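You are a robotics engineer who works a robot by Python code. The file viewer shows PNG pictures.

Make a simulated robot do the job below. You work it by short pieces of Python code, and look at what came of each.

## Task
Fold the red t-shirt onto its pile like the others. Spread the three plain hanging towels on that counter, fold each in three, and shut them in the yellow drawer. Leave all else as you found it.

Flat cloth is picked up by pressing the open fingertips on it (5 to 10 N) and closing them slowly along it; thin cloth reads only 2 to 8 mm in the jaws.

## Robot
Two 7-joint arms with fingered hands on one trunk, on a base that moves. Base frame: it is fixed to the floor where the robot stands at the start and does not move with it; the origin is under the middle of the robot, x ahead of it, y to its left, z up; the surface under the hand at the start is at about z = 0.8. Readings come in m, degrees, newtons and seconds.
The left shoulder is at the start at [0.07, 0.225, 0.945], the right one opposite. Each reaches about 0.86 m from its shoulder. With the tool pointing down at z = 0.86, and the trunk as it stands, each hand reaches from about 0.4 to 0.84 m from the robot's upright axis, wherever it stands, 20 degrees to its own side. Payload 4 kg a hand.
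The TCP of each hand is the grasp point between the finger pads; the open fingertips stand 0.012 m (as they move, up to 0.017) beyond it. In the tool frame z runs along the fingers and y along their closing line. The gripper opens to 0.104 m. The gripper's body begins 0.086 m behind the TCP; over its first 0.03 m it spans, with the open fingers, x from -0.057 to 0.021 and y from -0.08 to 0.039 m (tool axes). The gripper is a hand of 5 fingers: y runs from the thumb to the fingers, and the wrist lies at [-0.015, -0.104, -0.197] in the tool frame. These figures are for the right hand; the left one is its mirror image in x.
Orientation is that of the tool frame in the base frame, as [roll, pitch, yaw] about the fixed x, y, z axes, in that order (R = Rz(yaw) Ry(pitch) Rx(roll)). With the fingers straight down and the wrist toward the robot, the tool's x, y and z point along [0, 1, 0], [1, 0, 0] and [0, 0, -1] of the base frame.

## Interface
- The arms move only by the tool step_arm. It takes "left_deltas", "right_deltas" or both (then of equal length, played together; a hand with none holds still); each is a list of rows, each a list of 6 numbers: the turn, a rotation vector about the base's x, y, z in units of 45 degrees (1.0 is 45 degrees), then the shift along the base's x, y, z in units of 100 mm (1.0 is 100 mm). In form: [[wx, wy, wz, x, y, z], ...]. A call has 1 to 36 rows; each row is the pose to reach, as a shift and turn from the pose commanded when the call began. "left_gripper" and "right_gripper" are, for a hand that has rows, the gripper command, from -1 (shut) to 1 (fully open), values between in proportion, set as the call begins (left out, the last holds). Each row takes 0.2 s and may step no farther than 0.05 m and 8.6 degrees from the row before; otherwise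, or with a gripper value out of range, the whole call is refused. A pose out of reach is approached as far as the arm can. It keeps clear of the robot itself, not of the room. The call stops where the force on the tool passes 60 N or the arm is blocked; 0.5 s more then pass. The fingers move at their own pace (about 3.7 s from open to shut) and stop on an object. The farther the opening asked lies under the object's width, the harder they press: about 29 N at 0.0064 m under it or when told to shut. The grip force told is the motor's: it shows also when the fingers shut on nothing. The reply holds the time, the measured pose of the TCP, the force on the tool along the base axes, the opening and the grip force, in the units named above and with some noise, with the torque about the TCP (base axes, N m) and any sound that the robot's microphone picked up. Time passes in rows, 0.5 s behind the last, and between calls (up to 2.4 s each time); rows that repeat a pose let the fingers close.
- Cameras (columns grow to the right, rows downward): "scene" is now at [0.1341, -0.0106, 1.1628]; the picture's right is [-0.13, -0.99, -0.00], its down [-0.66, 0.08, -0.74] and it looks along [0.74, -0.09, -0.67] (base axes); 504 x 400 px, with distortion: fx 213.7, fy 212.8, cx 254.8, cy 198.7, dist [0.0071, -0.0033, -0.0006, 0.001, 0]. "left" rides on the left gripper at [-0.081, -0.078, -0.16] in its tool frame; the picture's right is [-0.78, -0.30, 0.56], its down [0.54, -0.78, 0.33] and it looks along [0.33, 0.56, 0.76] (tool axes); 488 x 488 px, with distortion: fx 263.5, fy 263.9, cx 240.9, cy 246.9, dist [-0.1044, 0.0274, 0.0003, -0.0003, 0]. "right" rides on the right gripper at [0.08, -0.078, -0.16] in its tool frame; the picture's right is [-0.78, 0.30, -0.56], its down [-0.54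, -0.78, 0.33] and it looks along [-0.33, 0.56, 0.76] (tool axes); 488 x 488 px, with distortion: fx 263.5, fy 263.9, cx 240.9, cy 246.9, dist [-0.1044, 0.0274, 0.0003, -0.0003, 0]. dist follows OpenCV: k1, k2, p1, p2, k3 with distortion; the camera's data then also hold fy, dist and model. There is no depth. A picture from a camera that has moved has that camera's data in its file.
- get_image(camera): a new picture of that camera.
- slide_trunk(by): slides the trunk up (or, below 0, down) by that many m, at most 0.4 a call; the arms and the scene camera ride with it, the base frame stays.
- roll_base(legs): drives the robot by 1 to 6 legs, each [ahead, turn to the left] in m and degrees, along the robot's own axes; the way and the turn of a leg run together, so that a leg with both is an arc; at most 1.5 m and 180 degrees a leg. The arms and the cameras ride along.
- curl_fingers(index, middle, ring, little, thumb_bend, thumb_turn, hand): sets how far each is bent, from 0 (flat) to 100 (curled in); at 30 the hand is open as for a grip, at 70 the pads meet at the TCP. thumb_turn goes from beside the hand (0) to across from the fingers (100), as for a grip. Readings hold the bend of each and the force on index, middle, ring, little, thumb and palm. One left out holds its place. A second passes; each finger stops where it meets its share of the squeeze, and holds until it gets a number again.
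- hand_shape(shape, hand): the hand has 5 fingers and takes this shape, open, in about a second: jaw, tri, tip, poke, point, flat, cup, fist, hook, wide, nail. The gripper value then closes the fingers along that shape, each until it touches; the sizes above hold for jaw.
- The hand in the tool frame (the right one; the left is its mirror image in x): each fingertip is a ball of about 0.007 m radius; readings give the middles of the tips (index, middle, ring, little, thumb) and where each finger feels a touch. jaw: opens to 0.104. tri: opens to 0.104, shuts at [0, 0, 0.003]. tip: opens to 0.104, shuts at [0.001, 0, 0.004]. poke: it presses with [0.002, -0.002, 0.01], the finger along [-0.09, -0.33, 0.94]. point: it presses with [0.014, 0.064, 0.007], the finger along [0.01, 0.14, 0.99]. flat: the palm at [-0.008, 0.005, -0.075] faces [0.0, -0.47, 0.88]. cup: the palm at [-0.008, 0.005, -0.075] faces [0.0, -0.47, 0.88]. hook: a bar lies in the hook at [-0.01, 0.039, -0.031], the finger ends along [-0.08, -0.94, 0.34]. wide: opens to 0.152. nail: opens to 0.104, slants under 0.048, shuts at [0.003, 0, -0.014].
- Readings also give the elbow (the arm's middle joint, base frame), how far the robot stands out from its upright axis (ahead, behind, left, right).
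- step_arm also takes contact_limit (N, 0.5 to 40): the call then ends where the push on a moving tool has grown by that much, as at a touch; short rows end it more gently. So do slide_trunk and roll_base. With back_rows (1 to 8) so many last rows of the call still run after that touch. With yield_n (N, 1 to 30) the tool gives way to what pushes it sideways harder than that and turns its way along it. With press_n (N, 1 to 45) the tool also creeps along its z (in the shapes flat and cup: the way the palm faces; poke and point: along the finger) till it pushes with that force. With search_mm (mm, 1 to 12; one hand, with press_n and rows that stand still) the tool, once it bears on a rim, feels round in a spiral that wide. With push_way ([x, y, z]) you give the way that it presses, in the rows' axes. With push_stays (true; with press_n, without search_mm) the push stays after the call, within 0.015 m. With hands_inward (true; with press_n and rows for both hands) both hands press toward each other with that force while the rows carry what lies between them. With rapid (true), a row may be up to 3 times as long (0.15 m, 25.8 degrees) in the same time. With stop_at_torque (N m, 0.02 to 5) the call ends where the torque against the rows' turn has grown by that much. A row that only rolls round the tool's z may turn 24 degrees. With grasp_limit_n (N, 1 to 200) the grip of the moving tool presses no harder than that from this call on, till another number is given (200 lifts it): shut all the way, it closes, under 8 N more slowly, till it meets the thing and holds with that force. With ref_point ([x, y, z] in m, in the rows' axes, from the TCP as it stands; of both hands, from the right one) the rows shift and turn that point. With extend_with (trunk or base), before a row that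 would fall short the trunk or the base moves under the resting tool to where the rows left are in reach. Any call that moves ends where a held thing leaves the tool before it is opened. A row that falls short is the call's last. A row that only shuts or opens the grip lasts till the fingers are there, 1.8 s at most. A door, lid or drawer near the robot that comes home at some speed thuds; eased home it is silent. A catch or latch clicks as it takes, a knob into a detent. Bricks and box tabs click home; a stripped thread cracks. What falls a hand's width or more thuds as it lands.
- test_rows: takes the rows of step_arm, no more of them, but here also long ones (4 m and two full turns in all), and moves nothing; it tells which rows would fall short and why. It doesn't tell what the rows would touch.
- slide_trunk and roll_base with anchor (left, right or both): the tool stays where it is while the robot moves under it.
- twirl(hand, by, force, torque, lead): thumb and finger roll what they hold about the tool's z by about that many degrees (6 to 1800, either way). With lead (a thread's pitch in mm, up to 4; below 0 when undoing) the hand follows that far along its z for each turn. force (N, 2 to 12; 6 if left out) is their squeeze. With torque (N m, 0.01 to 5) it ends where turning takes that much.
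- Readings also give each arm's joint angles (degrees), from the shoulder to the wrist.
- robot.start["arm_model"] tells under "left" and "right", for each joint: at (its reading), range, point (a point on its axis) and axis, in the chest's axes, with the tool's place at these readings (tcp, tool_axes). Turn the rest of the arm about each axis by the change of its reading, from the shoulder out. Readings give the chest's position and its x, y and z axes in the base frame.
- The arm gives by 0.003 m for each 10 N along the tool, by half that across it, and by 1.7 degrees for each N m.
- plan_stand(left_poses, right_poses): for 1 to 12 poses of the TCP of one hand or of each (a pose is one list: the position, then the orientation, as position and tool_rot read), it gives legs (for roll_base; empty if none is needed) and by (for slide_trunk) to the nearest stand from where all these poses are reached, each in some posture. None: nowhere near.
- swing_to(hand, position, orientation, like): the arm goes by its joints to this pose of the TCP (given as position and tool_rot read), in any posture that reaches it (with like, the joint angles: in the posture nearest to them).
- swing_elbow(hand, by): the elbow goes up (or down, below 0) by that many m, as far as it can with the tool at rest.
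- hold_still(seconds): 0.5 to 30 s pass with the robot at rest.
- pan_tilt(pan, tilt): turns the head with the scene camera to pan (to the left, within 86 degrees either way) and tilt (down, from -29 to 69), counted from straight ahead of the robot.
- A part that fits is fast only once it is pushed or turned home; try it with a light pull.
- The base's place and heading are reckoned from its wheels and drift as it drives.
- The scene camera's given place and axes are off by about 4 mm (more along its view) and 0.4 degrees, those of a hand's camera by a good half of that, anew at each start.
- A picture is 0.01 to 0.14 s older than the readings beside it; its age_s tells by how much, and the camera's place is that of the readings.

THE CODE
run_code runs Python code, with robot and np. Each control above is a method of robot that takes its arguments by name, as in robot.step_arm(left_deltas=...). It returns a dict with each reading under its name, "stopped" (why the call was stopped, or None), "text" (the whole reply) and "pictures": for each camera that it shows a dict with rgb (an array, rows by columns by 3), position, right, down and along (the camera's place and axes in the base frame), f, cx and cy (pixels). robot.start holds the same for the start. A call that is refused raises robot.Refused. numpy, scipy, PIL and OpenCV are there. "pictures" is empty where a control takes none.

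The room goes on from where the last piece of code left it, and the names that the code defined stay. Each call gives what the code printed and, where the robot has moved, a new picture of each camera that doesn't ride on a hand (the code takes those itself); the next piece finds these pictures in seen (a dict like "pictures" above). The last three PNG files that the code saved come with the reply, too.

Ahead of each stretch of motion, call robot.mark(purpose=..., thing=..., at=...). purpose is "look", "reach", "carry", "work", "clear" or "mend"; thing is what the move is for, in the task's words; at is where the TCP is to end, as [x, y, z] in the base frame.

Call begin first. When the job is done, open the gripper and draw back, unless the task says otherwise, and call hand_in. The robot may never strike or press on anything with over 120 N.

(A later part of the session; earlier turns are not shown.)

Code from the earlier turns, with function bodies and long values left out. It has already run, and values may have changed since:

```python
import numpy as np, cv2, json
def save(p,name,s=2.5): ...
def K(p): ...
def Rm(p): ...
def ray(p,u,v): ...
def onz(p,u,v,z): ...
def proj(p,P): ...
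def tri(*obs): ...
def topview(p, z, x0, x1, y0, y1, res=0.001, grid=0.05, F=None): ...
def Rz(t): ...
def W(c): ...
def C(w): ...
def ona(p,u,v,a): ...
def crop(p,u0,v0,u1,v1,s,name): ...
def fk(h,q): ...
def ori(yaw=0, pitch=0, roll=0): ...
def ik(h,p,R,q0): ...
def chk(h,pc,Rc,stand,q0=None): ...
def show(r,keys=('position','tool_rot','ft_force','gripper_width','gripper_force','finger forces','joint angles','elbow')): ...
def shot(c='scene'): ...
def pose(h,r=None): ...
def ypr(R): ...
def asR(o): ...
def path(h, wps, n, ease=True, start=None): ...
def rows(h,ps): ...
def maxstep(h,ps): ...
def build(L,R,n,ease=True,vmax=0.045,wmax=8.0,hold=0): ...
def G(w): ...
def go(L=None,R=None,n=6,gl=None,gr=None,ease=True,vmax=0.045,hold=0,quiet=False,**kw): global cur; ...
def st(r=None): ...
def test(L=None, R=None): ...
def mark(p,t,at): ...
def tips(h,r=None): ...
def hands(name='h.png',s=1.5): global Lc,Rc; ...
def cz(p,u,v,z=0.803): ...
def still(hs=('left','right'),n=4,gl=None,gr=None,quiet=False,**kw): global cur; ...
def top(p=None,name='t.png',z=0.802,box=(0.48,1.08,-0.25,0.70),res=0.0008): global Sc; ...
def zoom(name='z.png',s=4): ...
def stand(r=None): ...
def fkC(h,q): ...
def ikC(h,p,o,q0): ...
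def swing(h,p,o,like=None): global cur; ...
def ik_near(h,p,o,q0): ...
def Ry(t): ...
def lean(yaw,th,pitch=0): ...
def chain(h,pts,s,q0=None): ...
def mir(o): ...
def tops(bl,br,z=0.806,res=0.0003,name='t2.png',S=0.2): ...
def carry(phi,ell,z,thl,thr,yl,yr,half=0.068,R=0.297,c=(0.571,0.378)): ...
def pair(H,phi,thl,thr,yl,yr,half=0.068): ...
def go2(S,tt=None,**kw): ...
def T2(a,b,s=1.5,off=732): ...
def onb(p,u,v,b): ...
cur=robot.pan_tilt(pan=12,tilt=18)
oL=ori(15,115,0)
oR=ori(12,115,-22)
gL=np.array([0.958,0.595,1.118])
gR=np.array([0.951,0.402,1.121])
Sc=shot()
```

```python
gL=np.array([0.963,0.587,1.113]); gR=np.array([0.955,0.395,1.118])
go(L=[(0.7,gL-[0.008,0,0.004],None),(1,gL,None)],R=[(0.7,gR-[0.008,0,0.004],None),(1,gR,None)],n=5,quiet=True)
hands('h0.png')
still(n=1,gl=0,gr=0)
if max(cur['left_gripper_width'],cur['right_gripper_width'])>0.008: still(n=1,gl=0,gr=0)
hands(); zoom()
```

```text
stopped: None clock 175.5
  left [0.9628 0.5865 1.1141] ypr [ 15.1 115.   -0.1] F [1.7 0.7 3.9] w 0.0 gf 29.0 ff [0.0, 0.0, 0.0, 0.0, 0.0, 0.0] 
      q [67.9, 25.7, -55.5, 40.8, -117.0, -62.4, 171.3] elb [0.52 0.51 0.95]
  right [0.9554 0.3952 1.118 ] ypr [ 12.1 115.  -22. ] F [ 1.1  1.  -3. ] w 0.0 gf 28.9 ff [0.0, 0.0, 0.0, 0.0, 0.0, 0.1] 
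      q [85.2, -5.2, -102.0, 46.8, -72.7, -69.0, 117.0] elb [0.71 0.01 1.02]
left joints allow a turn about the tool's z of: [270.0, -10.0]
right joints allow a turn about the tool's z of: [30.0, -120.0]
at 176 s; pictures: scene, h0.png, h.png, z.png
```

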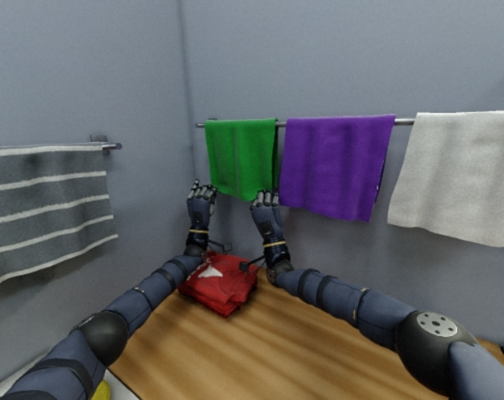

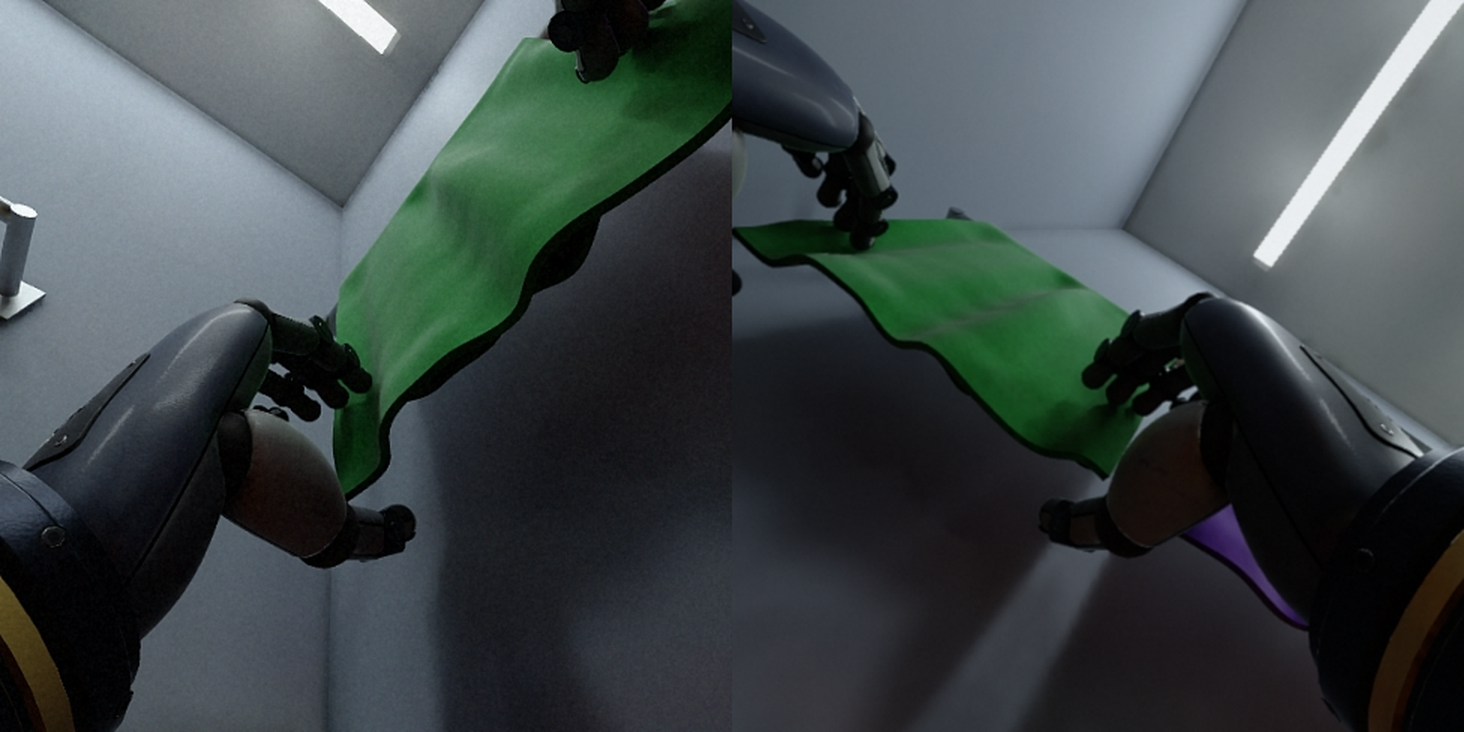

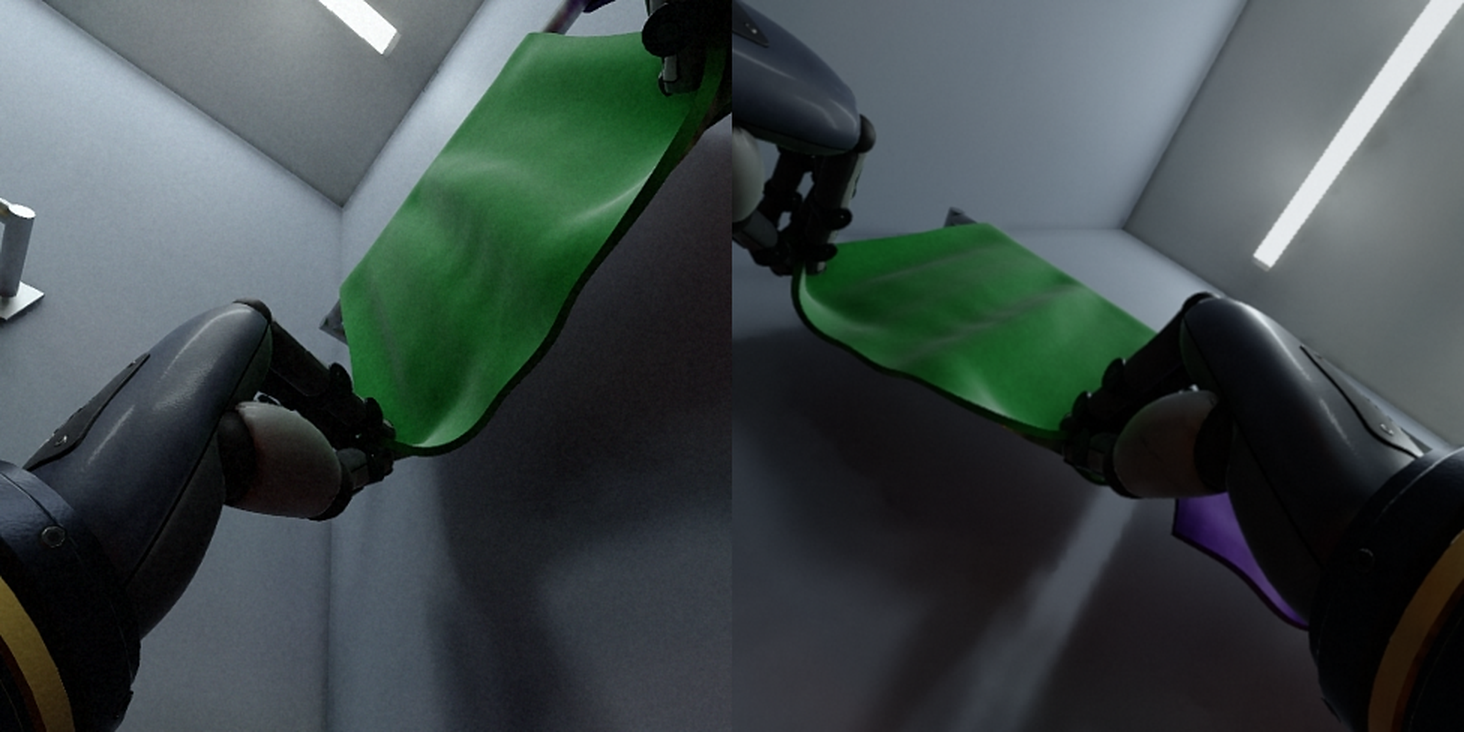

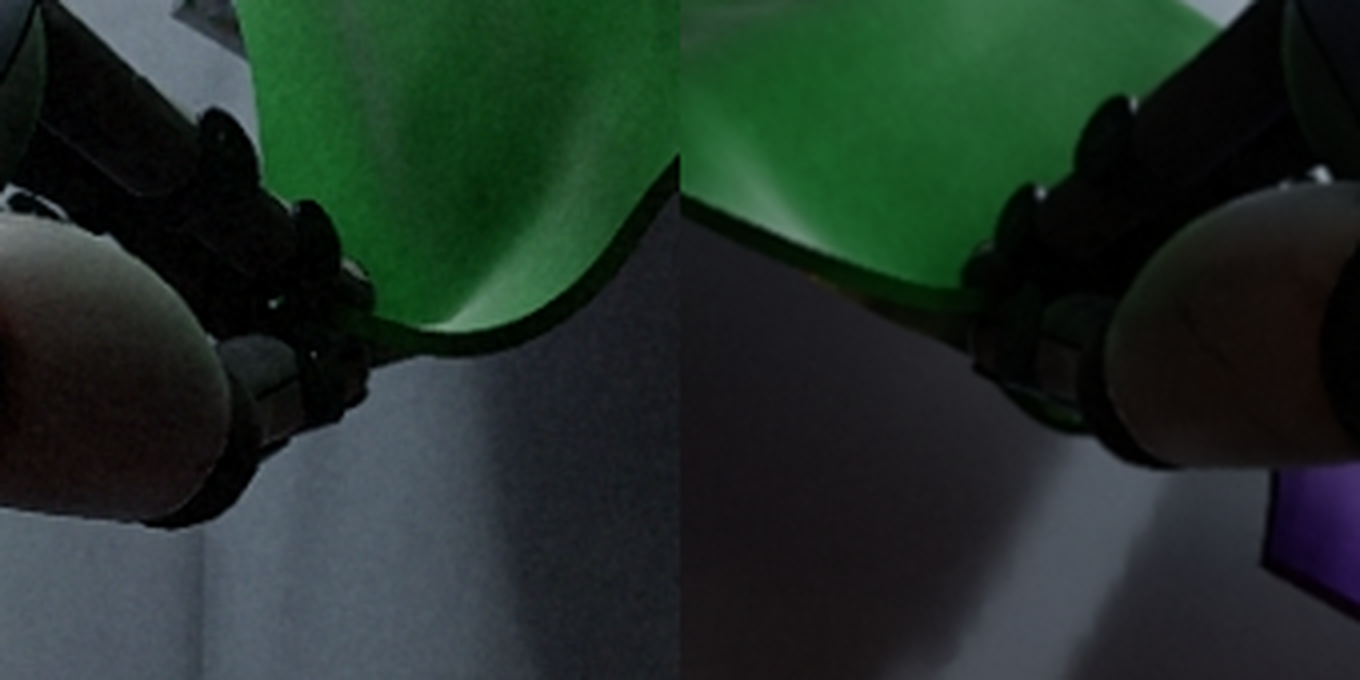

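```python
mark('carry','green towel',[0.81,0.60,1.29])
Lw=[((0.88,0.592,1.17),ori(16,105,0)),((0.81,0.598,1.29),ori(16,88,0))]
Rw=[((0.878,0.394,1.172),ori(20,105,-14)),((0.81,0.397,1.29),ori(32,88,-5))]
test(L=Lw,R=Rw)
go2(list(zip(Lw,Rw)),n=10)
hands()
```

```text
every row is in reach
left fingertips at the last pose, as now bent (base frame): [[0.983, 0.223, 1.293], [0.985, 0.24, 1.29], [0.983, 0.258, 1.289], [0.975, 0.275, 1.331], [0.983, 0.229, 1.283]]
right fingertips at the last pose, as now bent (base frame): [[0.905, 0.053, 1.294], [0.907, 0.035, 1.293], [0.905, 0.019, 1.291], [0.895, 0.001, 1.295], [0.904, 0.045, 1.286]]
stopped: None clock 178.9
  left [0.8102 0.5984 1.2892] ypr [15.9 88.   0.1] F [ 2.8 -1.9  2.1] w 0.0 gf 29.3 ff [0.1, 0.0, 0.0, 0.1, 0.0, 0.0] 
      q [78.6, 63.9, -49.4, 101.3, -16.8, -29.7, 88.0] elb [0.36 0.63 1.03]
  right [0.8101 0.3964 1.2897] ypr [31.7 88.1 -5. ] F [ 0.6  0.5 -2.8] w 0.0 gf 29.3 ff [0.1, 0.0, 0.0, 0.0, 0.1, 0.1] 
      q [97.2, 0.2, -72.7, 88.9, -23.9, -65.7, 79.0] elb [ 0.72 -0.02  1.1 ]
left joints allow a turn about the tool's z of: [300.0, -270.0]
right joints allow a turn about the tool's z of: [50.0, -130.0]
at 179 s; pictures: scene, h.png
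```

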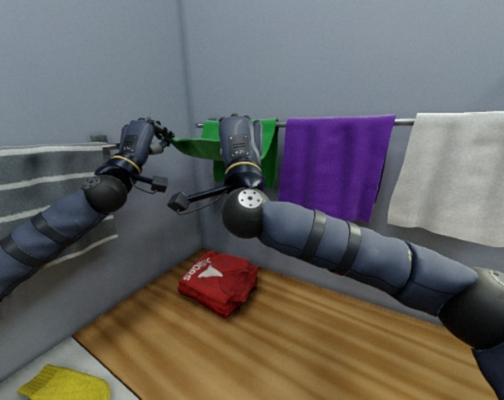

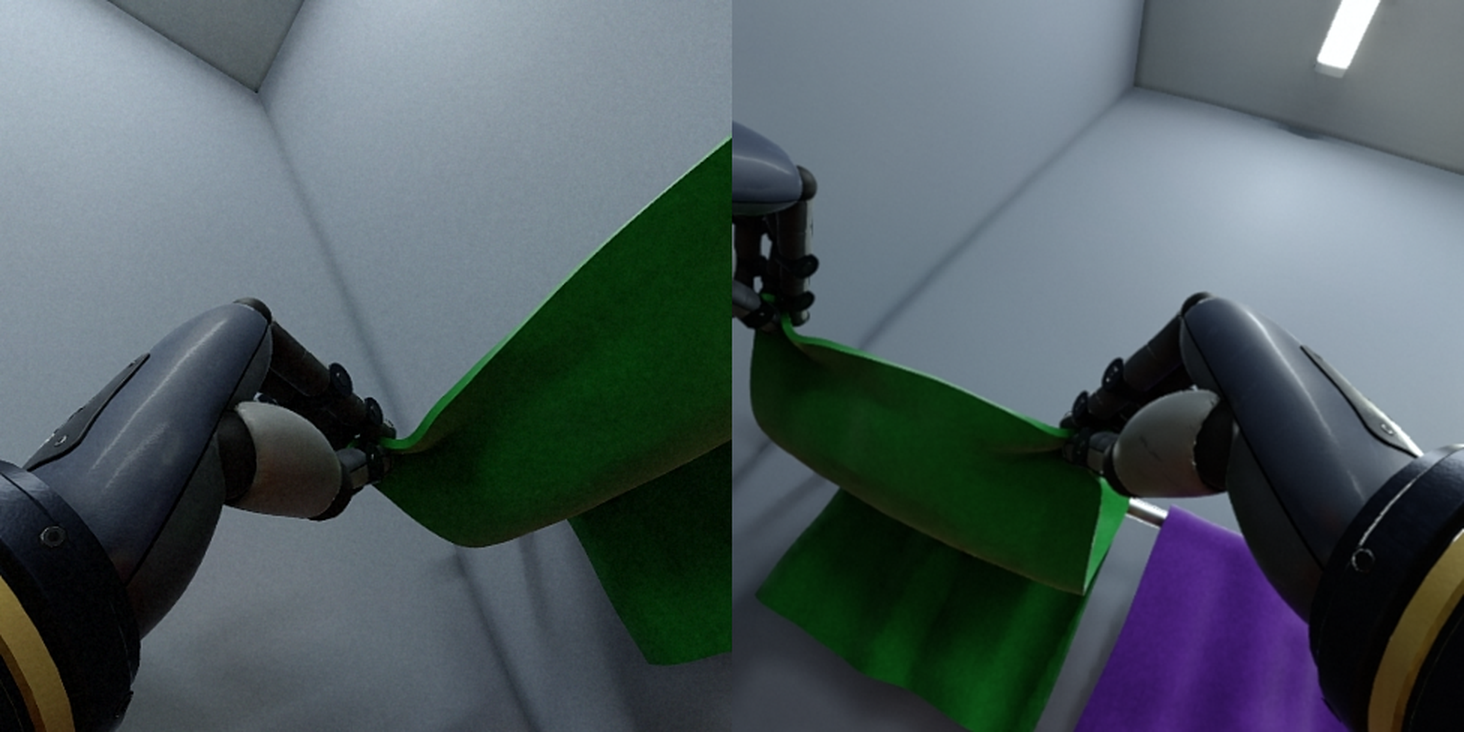

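```python
cur=robot.swing_elbow(hand='left',by=-0.09); st()
cur=robot.roll_base(legs=[[-0.24,0]]); st(); print(stand())
hands()
```

```text
stopped: None clock 180.8
  left [0.8098 0.5984 1.2893] ypr [15.8 88.   0.1] F [ 2.6 -0.2  2.9] w 0.0 gf 29.2 ff [0.0, 0.0, 0.0, 0.0, 0.1, 0.0] 
      q [59.5, 45.6, -14.3, 101.2, 8.5, -27.9, 40.0] elb [0.42 0.59 0.95]
  right [0.8098 0.3963 1.29  ] ypr [31.7 88.1 -5.1] F [ 0.2  1.7 -1.9] w 0.0 gf 28.9 ff [0.1, 0.0, 0.0, 0.0, 0.0, 0.0] 
      q [97.3, 0.2, -72.6, 88.8, -23.8, -65.6, 78.9] elb [ 0.72 -0.02  1.1 ]
stopped: None clock 183.1
  left [0.5781 0.5274 1.2903] ypr [15.8 88.1  0.1] F [1.6 0.  2.6] w 0.0 gf 28.4 ff [0.1, 0.1, 0.1, 0.0, 0.1, 0.0] 
      q [59.6, 45.6, -14.4, 101.2, 8.4, -28.0, 40.1] elb [0.19 0.52 0.95]
  right [0.5783 0.3256 1.2902] ypr [31.6 88.1 -5.1] F [-1.2  1.7 -2.4] w 0.0 gf 28.9 ff [0.0, 0.1, 0.0, 0.1, 0.1, 0.0] 
      q [97.3, 0.2, -72.6, 88.8, -23.8, -65.5, 79.0] elb [ 0.49 -0.09  1.1 ]
(np.float64(0.04884598654871362), np.float64(0.0002638144857433448), np.float64(16.278948117654505), np.float64(1.0503))
at 184 s; pictures: scene, h.png
```

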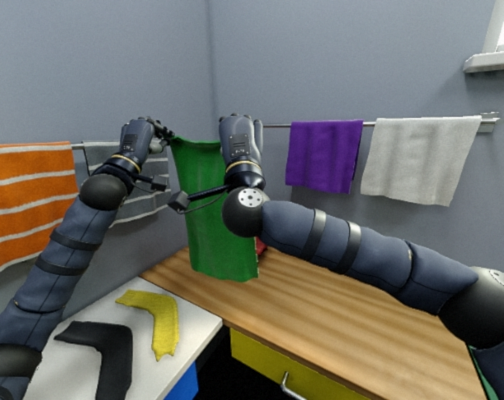

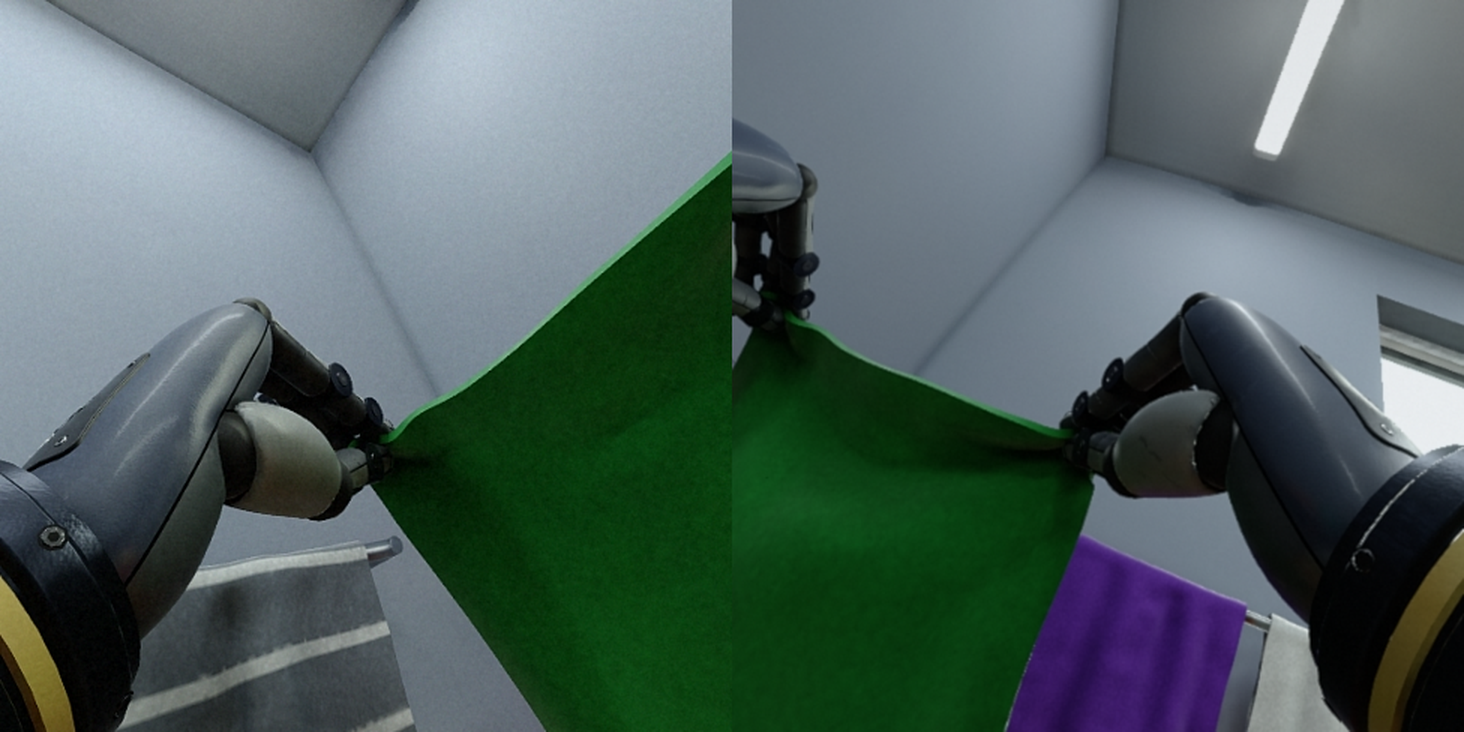

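```python
Sc=shot(); crop(Sc,150,110,300,300,5.5,'c1.png')
for a in (0.58,0.60,0.62): print(a,ona(Sc,191,268,a),ona(Sc,258,279,a))
top(Sc,box=(0.45,1.08,-0.3,0.78),res=0.0008)
```

```text
0.58 [0.58   0.4978 0.8993] [0.58   0.2656 0.9468]
0.6 [0.6    0.5198 0.8789] [0.6    0.276  0.9288]
0.62 [0.62   0.5418 0.8585] [0.62   0.2863 0.9108]
at 186 s; pictures: c1.png, t.png
```

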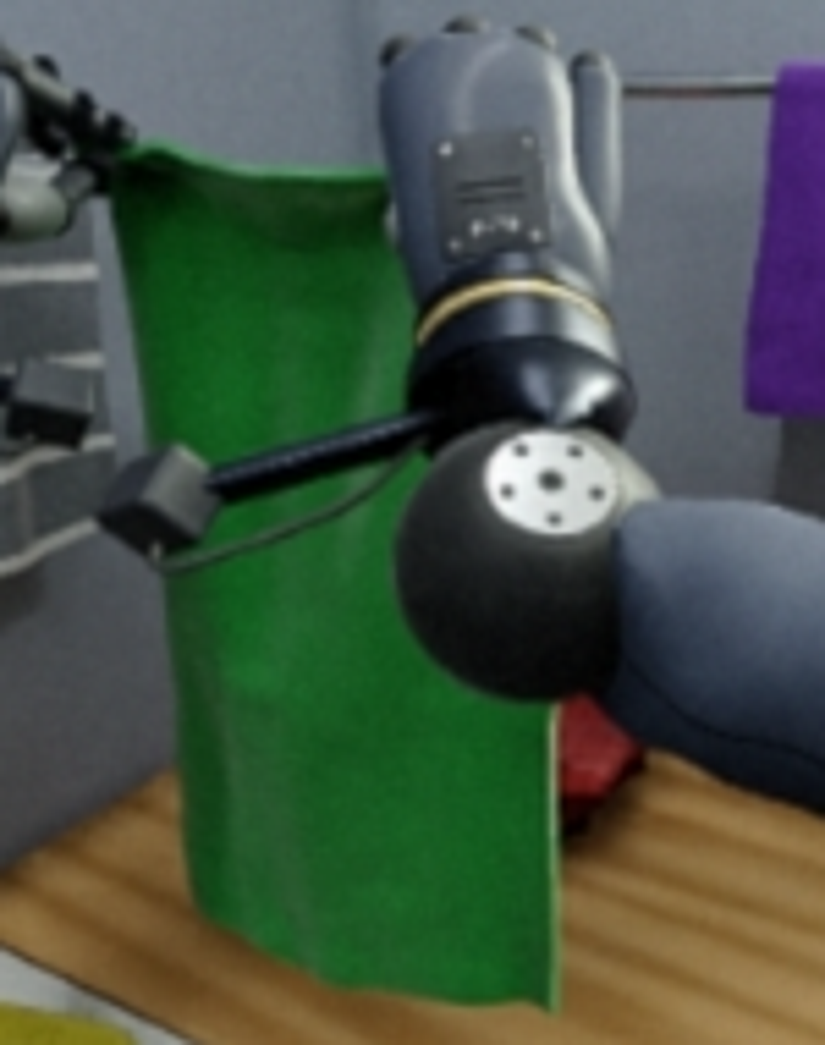

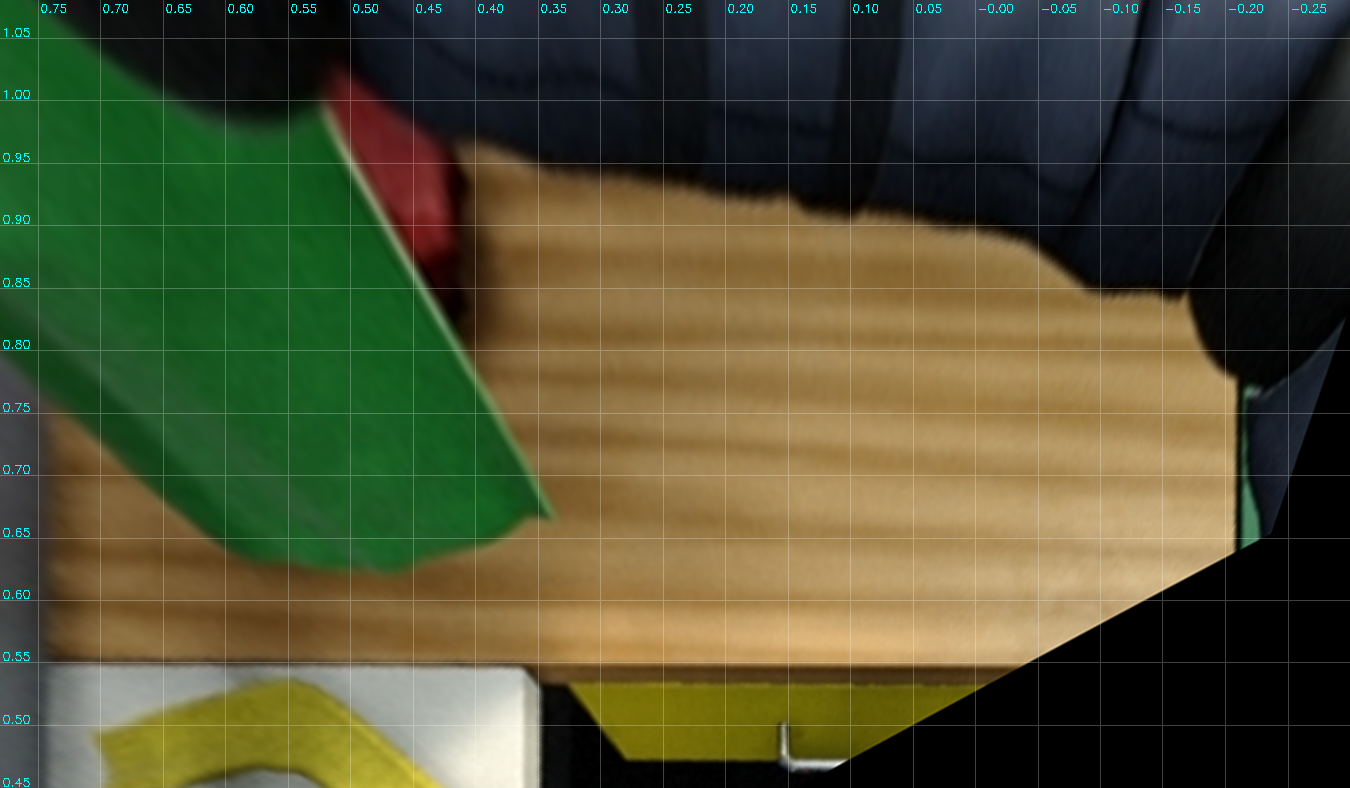

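```python
def pr(a,bm,z,yl,yr,pit,half=0.101,rl=0,rr=0): return ((np.array([a,bm+half,z]),ori(yl,pit,rl)),(np.array([a,bm-half,z]),ori(yr,pit,rr)))
S1=[pr(0.56,0.26,1.28,-5,22,92),pr(0.505,0.19,1.24,-18,20,95),pr(0.51,0.185,1.16,-22,20,85),pr(0.565,0.185,1.06,-20,20,68)]
S2=[pr(0.773,0.214,1.06,-20,20,68),pr(0.87,0.21,0.94,-15,20,45),pr(0.955,0.21,0.83,-10,20,25)]
for z in (1.05,1.12):
  for s,S in (((0.02,-0.006,8,z),S1),((0.228,0.023,8,z),S2)):
    print(s); chain('left',[x[0] for x in S],s); chain('right',[x[1] for x in S],s)
```

```text
(0.02, -0.006, 8, 1.05)
  l [0.56  0.361 1.28 ] err 0.0 marg 28 q [ 50.  45.  -7. 116.  16. -27.  40.] elb [0.22 0.48 0.91] wr [0.37 0.39 1.17]
  l [0.505 0.291 1.24 ] err 0.0 marg 15 q [ 36.  43.  -2. 129.  19. -21.  42.] elb [0.18 0.47 0.87] wr [0.33 0.36 1.12]
  l [0.51  0.286 1.16 ] err 0.0 marg 14 q [ 24.  51.  -0. 130.  27. -15.  41.] elb [0.12 0.49 0.87] wr [0.32 0.38 1.07]
  l [0.565 0.286 1.06 ] err 0.0 marg 20 q [ 26.  55. -13. 124.  32. -19.  34.] elb [0.12 0.51 0.88] wr [0.36 0.38 1.04]
  r [0.56  0.159 1.28 ] err 0.0 marg 31 q [ 87.   8. -65. 107. -31. -71.  73.] elb [ 0.45 -0.2   1.04] wr [0.39 0.07 1.17]
  r [0.505 0.089 1.24 ] err 0.0 marg 17 q [ 67.  10. -55. 127. -41. -71.  57.] elb [ 0.43 -0.22  0.93] wr [0.33 0.01 1.12]
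  r [0.51  0.084 1.16 ] err 0.0 marg 12 q [ 54.  10. -55. 132. -40. -72.  51.] elb [ 0.4  -0.22  0.87] wr [ 0.32 -0.    1.07]
  r [0.565 0.084 1.06 ] err 0.0 marg 17 q [ 47.  13. -52. 127. -29. -70.  51.] elb [ 0.37 -0.24  0.84] wr [ 0.36 -0.01  1.04]
(0.228, 0.023, 8, 1.05)
  l [0.773 0.315 1.06 ] err 0.0 marg 20 q [ 28.  58. -16. 124.  25. -18.  43.] elb [0.33 0.54 0.9 ] wr [0.57 0.41 1.04]
  l [0.87  0.311 0.94 ] err 0.0 marg 39 q [ 42.  43. -30. 105.  38. -37.  20.] elb [0.41 0.5  0.88] wr [0.67 0.38 1.01]
  l [0.955 0.311 0.83 ] err 0.0 marg 52 q [ 55.  29. -42.  75.  41. -45.  12.] elb [0.49 0.44 0.89] wr [0.78 0.36 0.96]
  r [0.773 0.113 1.06 ] err 0.0 marg 17 q [ 54.  18. -58. 127. -28. -75.  59.] elb [ 0.6  -0.24  0.87] wr [0.57 0.02 1.04]
  r [0.87  0.109 0.94 ] err 0.0 marg 36 q [ 56.  21. -58. 108.  -5. -67.  59.] elb [ 0.61 -0.26  0.89] wr [0.67 0.02 1.01]
  r [0.955 0.109 0.83 ] err 0.0 marg 41 q [ 66.  18. -68.  78.  18. -55.  55.] elb [ 0.63 -0.23  0.93] wr [0.79 0.03 0.96]
(0.02, -0.006, 8, 1.12)
  l [0.56  0.361 1.28 ] err 0.0 marg 24 q [ 35.  42.  -2. 120.   6. -20.  45.] elb [0.18 0.47 0.93] wr [0.37 0.39 1.17]
  l [0.505 0.291 1.24 ] err 0.0 marg 14 q [ 21.  39.   2. 130.  11. -11.  43.] elb [0.14 0.45 0.89] wr [0.33 0.36 1.12]
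  l [0.51  0.286 1.16 ] err 0.0 marg 15 q [ 10.  46.   1. 129.  22.  -5.  37.] elb [0.08 0.47 0.9 ] wr [0.32 0.38 1.07]
  l [0.565 0.286 1.06 ] err 0.0 marg 23 q [ 15.  52. -12. 121.  21. -10.  37.] elb [0.1  0.49 0.92] wr [0.36 0.38 1.04]
  r [0.56  0.159 1.28 ] err 0.0 marg 31 q [ 74.   8. -66. 111. -42. -69.  74.] elb [ 0.44 -0.2   1.04] wr [0.39 0.07 1.17]
  r [0.505 0.089 1.24 ] err 0.0 marg 15 q [ 54.  12. -59. 129. -54. -65.  61.] elb [ 0.4  -0.23  0.94] wr [0.33 0.01 1.12]
  r [0.51  0.084 1.16 ] err 0.0 marg 13 q [ 42.  13. -58. 131. -53. -64.  58.] elb [ 0.35 -0.25  0.88] wr [ 0.32 -0.    1.07]
  r [0.565 0.084 1.06 ] err 0.0 marg 19 q [ 37.  16. -55. 125. -40. -62.  58.] elb [ 0.33 -0.27  0.87] wr [ 0.36 -0.01  1.04]
(0.228, 0.023, 8, 1.12)
  l [0.773 0.315 1.06 ] err 0.0 marg 23 q [ 16.  53. -14. 121.  14. -10.  44.] elb [0.3  0.52 0.93] wr [0.57 0.41 1.04]
  l [0.87  0.311 0.94 ] err 0.0 marg 42 q [ 32.  39. -27. 102.  36. -29.  14.] elb [0.39 0.48 0.91] wr [0.67 0.38 1.01]
  l [0.955 0.311 0.83 ] err 0.0 marg 50 q [ 49.  27. -41.  70.  39. -37.   9.] elb [0.48 0.42 0.93] wr [0.78 0.36 0.96]
  r [0.773 0.113 1.06 ] err 0.0 marg 19 q [ 51.  23. -69. 125. -38. -73.  72.] elb [ 0.59 -0.27  0.93] wr [0.57 0.02 1.04]
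  r [0.87  0.109 0.94 ] err 0.0 marg 39 q [ 49.  22. -62. 105. -15. -61.  65.] elb [ 0.58 -0.26  0.92] wr [0.67 0.02 1.01]
  r [0.955 0.109 0.83 ] err 0.0 marg 39 q [ 60.  16. -69.  73.  11. -48.  58.] elb [ 0.62 -0.22  0.96] wr [0.79 0.03 0.96]
at 186 s; pictures: none, as the robot has not moved
```

```python
mark('carry','green towel',[0.565,0.286,1.06])
cur=robot.slide_trunk(by=0.10,anchor='both')
cur=robot.roll_base(legs=[[-0.03,-8]]); cur=robot.pan_tilt(pan=8,tilt=38); st(); print(stand())
S1=[pr(0.55,0.24,1.28,-5,22,92),pr(0.50,0.187,1.24,-16,20,95),pr(0.505,0.185,1.16,-20,20,85),pr(0.565,0.185,1.06,-20,20,68)]
test(L=[x[0] for x in S1],R=[x[1] for x in S1])
```

```text
stopped: None clock 191.7
  left [0.6195 0.4408 1.2898] ypr [ 7.5 88.   0.1] F [ 2.8 -1.8  4.9] w 0.0 gf 28.8 ff [0.1, 0.0, 0.0, 0.0, 0.1, 0.0] 
      q [40.1, 39.9, -4.2, 106.5, -1.4, -20.0, 41.6] elb [0.21 0.46 0.97]
  right [0.591  0.2414 1.2896] ypr [23.5 88.1 -5. ] F [ 0.8  1.7 -2.2] w 0.0 gf 28.8 ff [0.1, 0.0, 0.0, 0.0, 0.0, 0.0] 
      q [87.4, 2.1, -79.7, 94.0, -35.5, -69.9, 85.1] elb [ 0.45 -0.16  1.14]
(np.float64(0.020890997203850393), np.float64(-0.005842622341784114), np.float64(8.14236379736945), np.float64(1.1497))
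every row is in reach
left fingertips at the last pose, as now bent (base frame): [[0.631, 0.032, 1.061], [0.641, 0.046, 1.059], [0.65, 0.061, 1.059], [0.664, 0.069, 1.103], [0.631, 0.04, 1.052]]
right fingertips at the last pose, as now bent (base frame): [[0.559, -0.138, 1.063], [0.557, -0.156, 1.061], [0.55, -0.172, 1.059], [0.539, -0.187, 1.065], [0.554, -0.145, 1.055]]
at 192 s; pictures: scene
```

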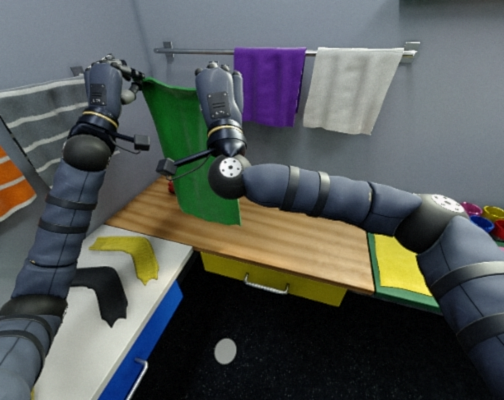

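```python
go2(S1,tt=[0.25,0.45,0.7,1],n=18)
Sc=shot(); save(Sc,'s.png',2.2)
```

```text
stopped: None clock 198.5
  left [0.5654 0.2865 1.0595] ypr [-20.2  68.    0. ] F [3.7 0.9 3.1] w 0.0 gf 29.5 ff [0.1, 0.0, 0.0, 0.0, 0.0, 0.0] 
      q [12.3, 50.9, -13.8, 119.6, 8.0, -6.0, 47.0] elb [0.09 0.49 0.95]
  right [0.5649 0.0839 1.0597] ypr [20.2 68.1  0. ] F [ 0.5  2.3 -1.8] w 0.0 gf 29.1 ff [0.1, 0.0, 0.0, 0.0, 0.0, 0.0] 
      q [66.0, 27.4, -88.7, 123.4, -38.0, -82.4, 88.6] elb [ 0.41 -0.31  1.03]
left joints allow a turn about the tool's z of: [260.0, -90.0]
right joints allow a turn about the tool's z of: [90.0, -130.0]
at 199 s; pictures: scene, s.png
```

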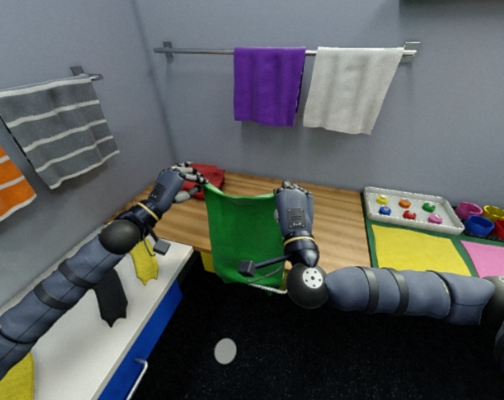

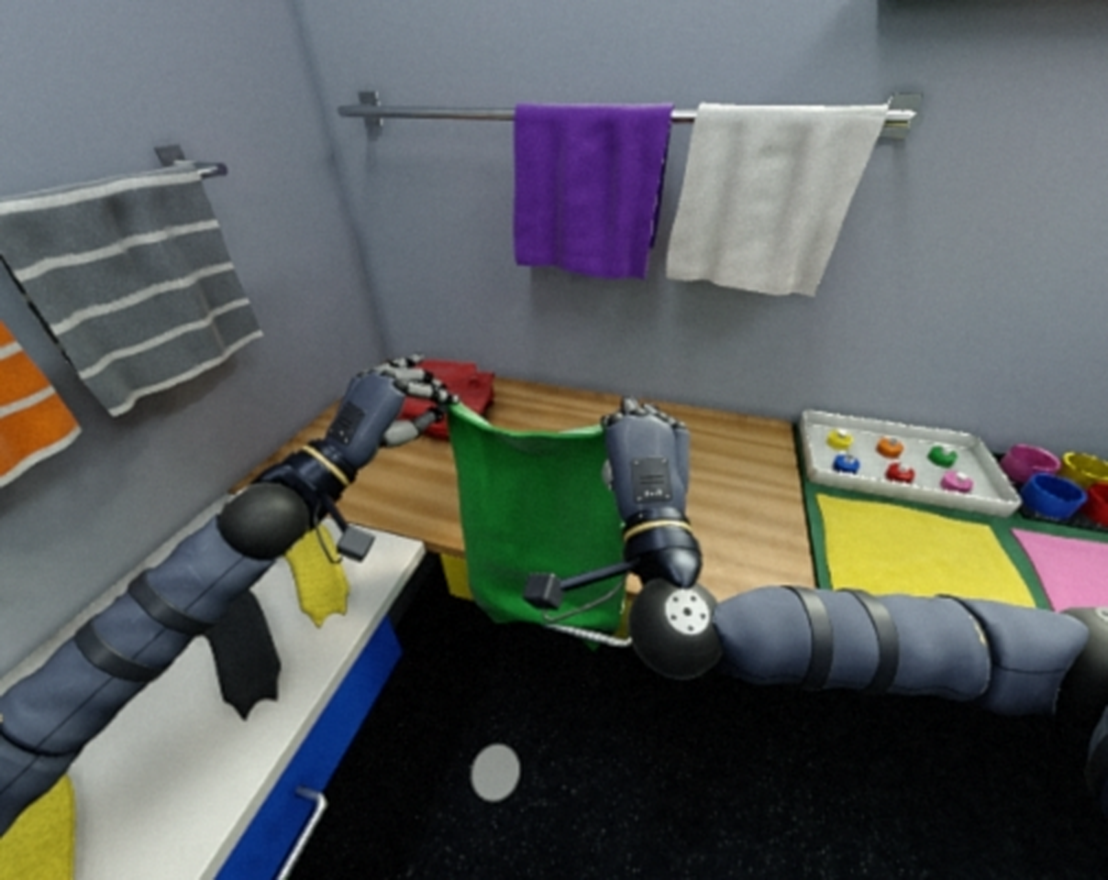

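```python
mark('carry','green towel',[0.955,0.311,0.83])
cur=robot.roll_base(legs=[[0.21,0]]); st(); print(stand())
hands(); top(box=(0.45,1.08,-0.3,0.78))
```

```text
stopped: None clock 201.2
  left [0.7712 0.3127 1.0602] ypr [-20.3  68.1   0.1] F [ 2.1 -0.1  3.1] w 0.0 gf 28.8 ff [0.0, 0.0, 0.1, 0.0, 0.0, 0.0] 
      q [12.2, 50.8, -13.7, 119.7, 7.9, -6.1, 47.0] elb [0.29 0.51 0.95]
  right [0.7706 0.1108 1.0603] ypr [19.9 68.1  0. ] F [ 1.1  1.1 -2.6] w 0.0 gf 29.2 ff [0.0, 0.0, 0.1, 0.0, 0.0, 0.0] 
      q [66.0, 27.4, -88.7, 123.4, -38.0, -82.4, 88.5] elb [ 0.62 -0.29  1.03]
(np.float64(0.22620102427961145), np.float64(0.023076104845805967), np.float64(7.939353387206596), np.float64(1.1488))
at 202 s; pictures: scene, h.png, t.png
```

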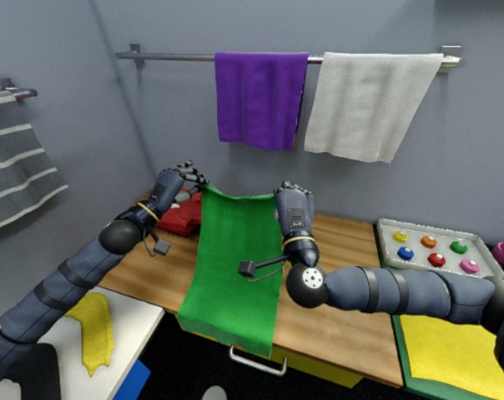

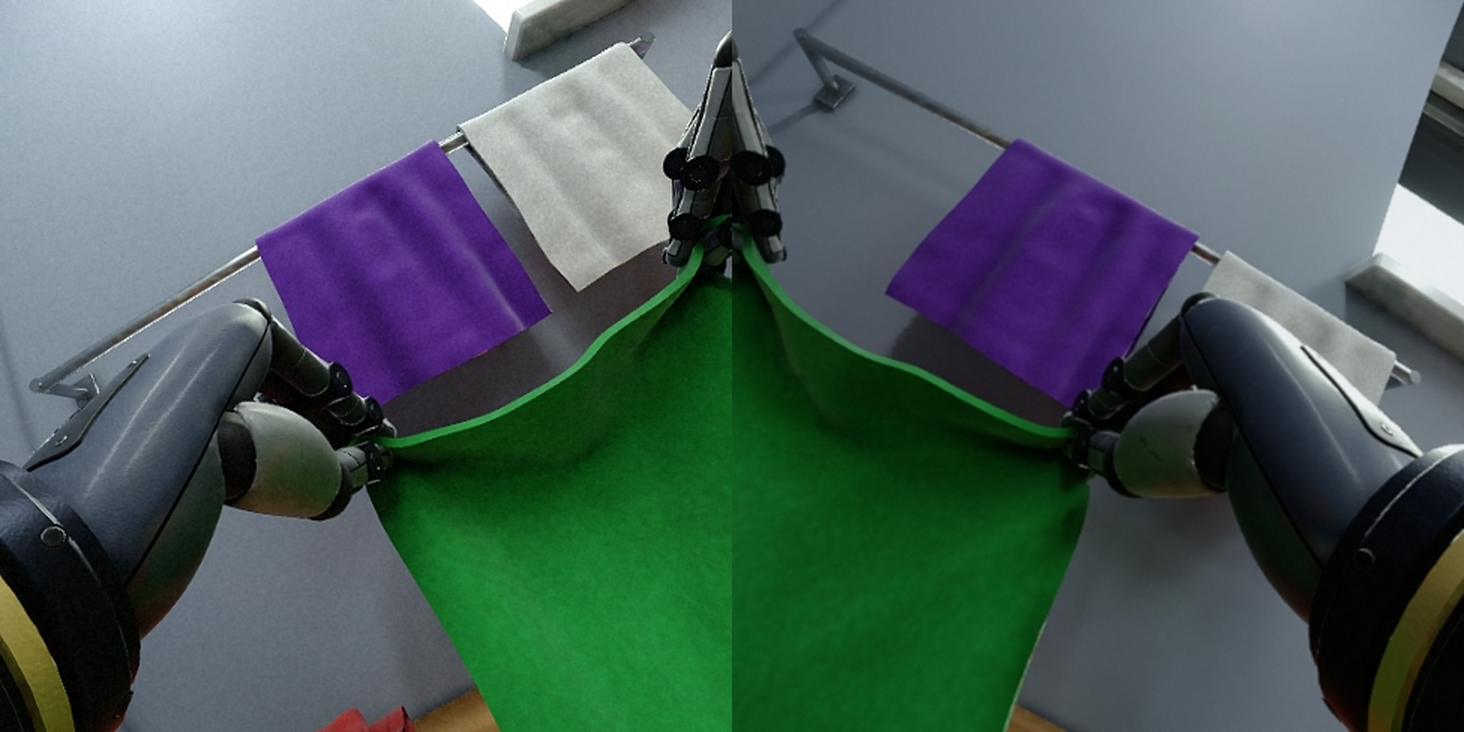

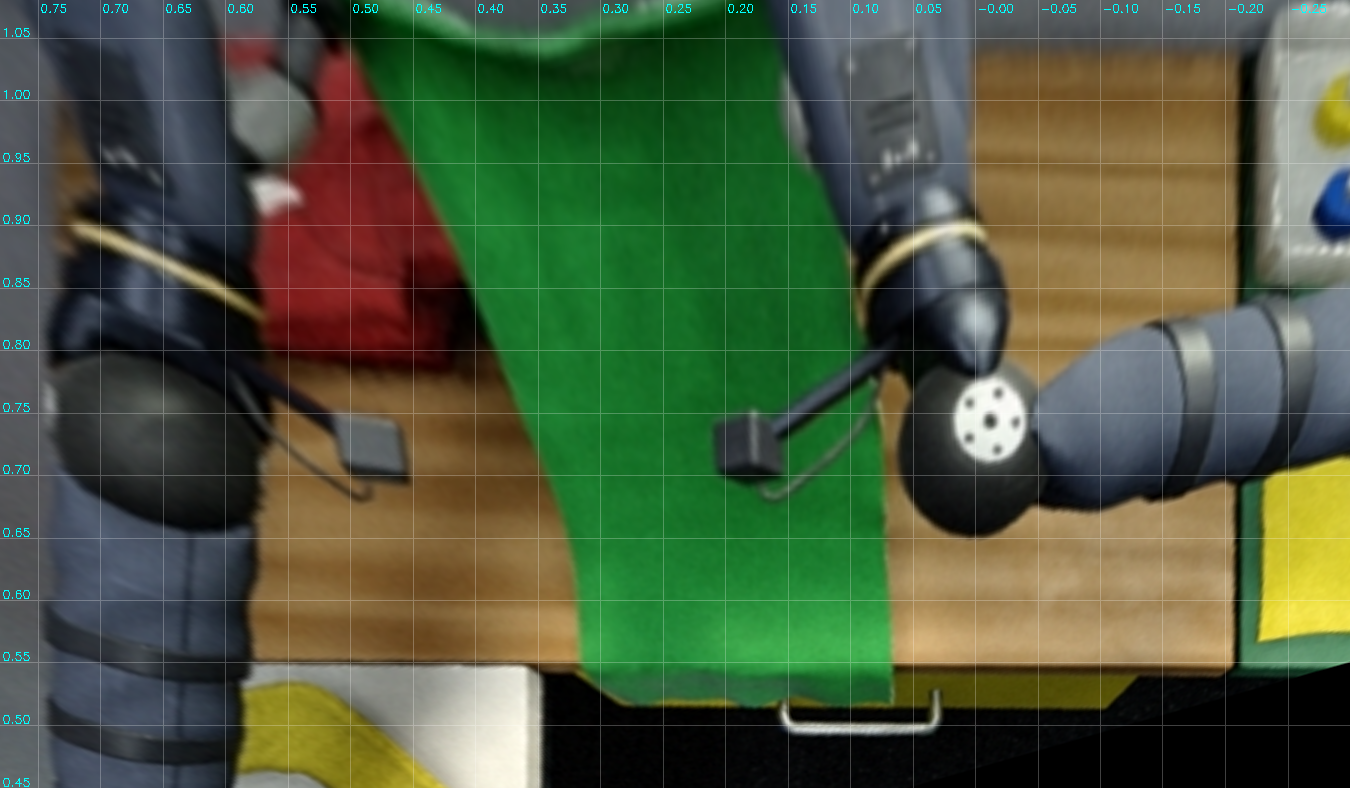

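```python
S2=[pr(0.87,0.20,0.95,-16,18,45,half=0.104),pr(0.93,0.195,0.87,-12,16,28,half=0.106),pr(0.958,0.193,0.828,-10,15,15,half=0.106)]
test(L=[x[0] for x in S2],R=[x[1] for x in S2])
go2(S2,tt=[0.45,0.78,1],n=11)
hands(); top(box=(0.45,1.08,-0.3,0.78))
```

```text
every row is in reach
left fingertips at the last pose, as now bent (base frame): [[0.998, -0.11, 0.825], [1.005, -0.095, 0.823], [1.013, -0.079, 0.827], [1.053, -0.086, 0.85], [0.994, -0.099, 0.824]]
right fingertips at the last pose, as now bent (base frame): [[0.923, -0.291, 0.824], [0.918, -0.309, 0.825], [0.911, -0.324, 0.827], [0.907, -0.339, 0.839], [0.913, -0.297, 0.824]]
stopped: None clock 204.9
  left [0.9588 0.2983 0.8277] ypr [-10.2  15.1   0. ] F [ 0.9 -3.7  2.8] w 0.0 gf 28.6 ff [0.0, 0.0, 0.0, 0.0, 0.1, 0.0] 
      q [65.1, 28.3, -71.2, 59.6, 52.8, -33.7, 19.3] elb [0.52 0.43 1.03]
  right [0.9589 0.0883 0.8275] ypr [15.2 15.1  0.4] F [-0.3  3.  -0.9] w 0.0 gf 29.1 ff [0.0, 0.1, 0.0, 0.0, 0.0, 0.0] 
      q [72.4, 15.7, -89.0, 65.4, 28.7, -47.5, 66.7] elb [ 0.64 -0.22  1.05]
left joints allow a turn about the tool's z of: [10.0, -90.0]
right joints allow a turn about the tool's z of: [70.0, -30.0]
at 205 s; pictures: scene, h.png, t.png
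```

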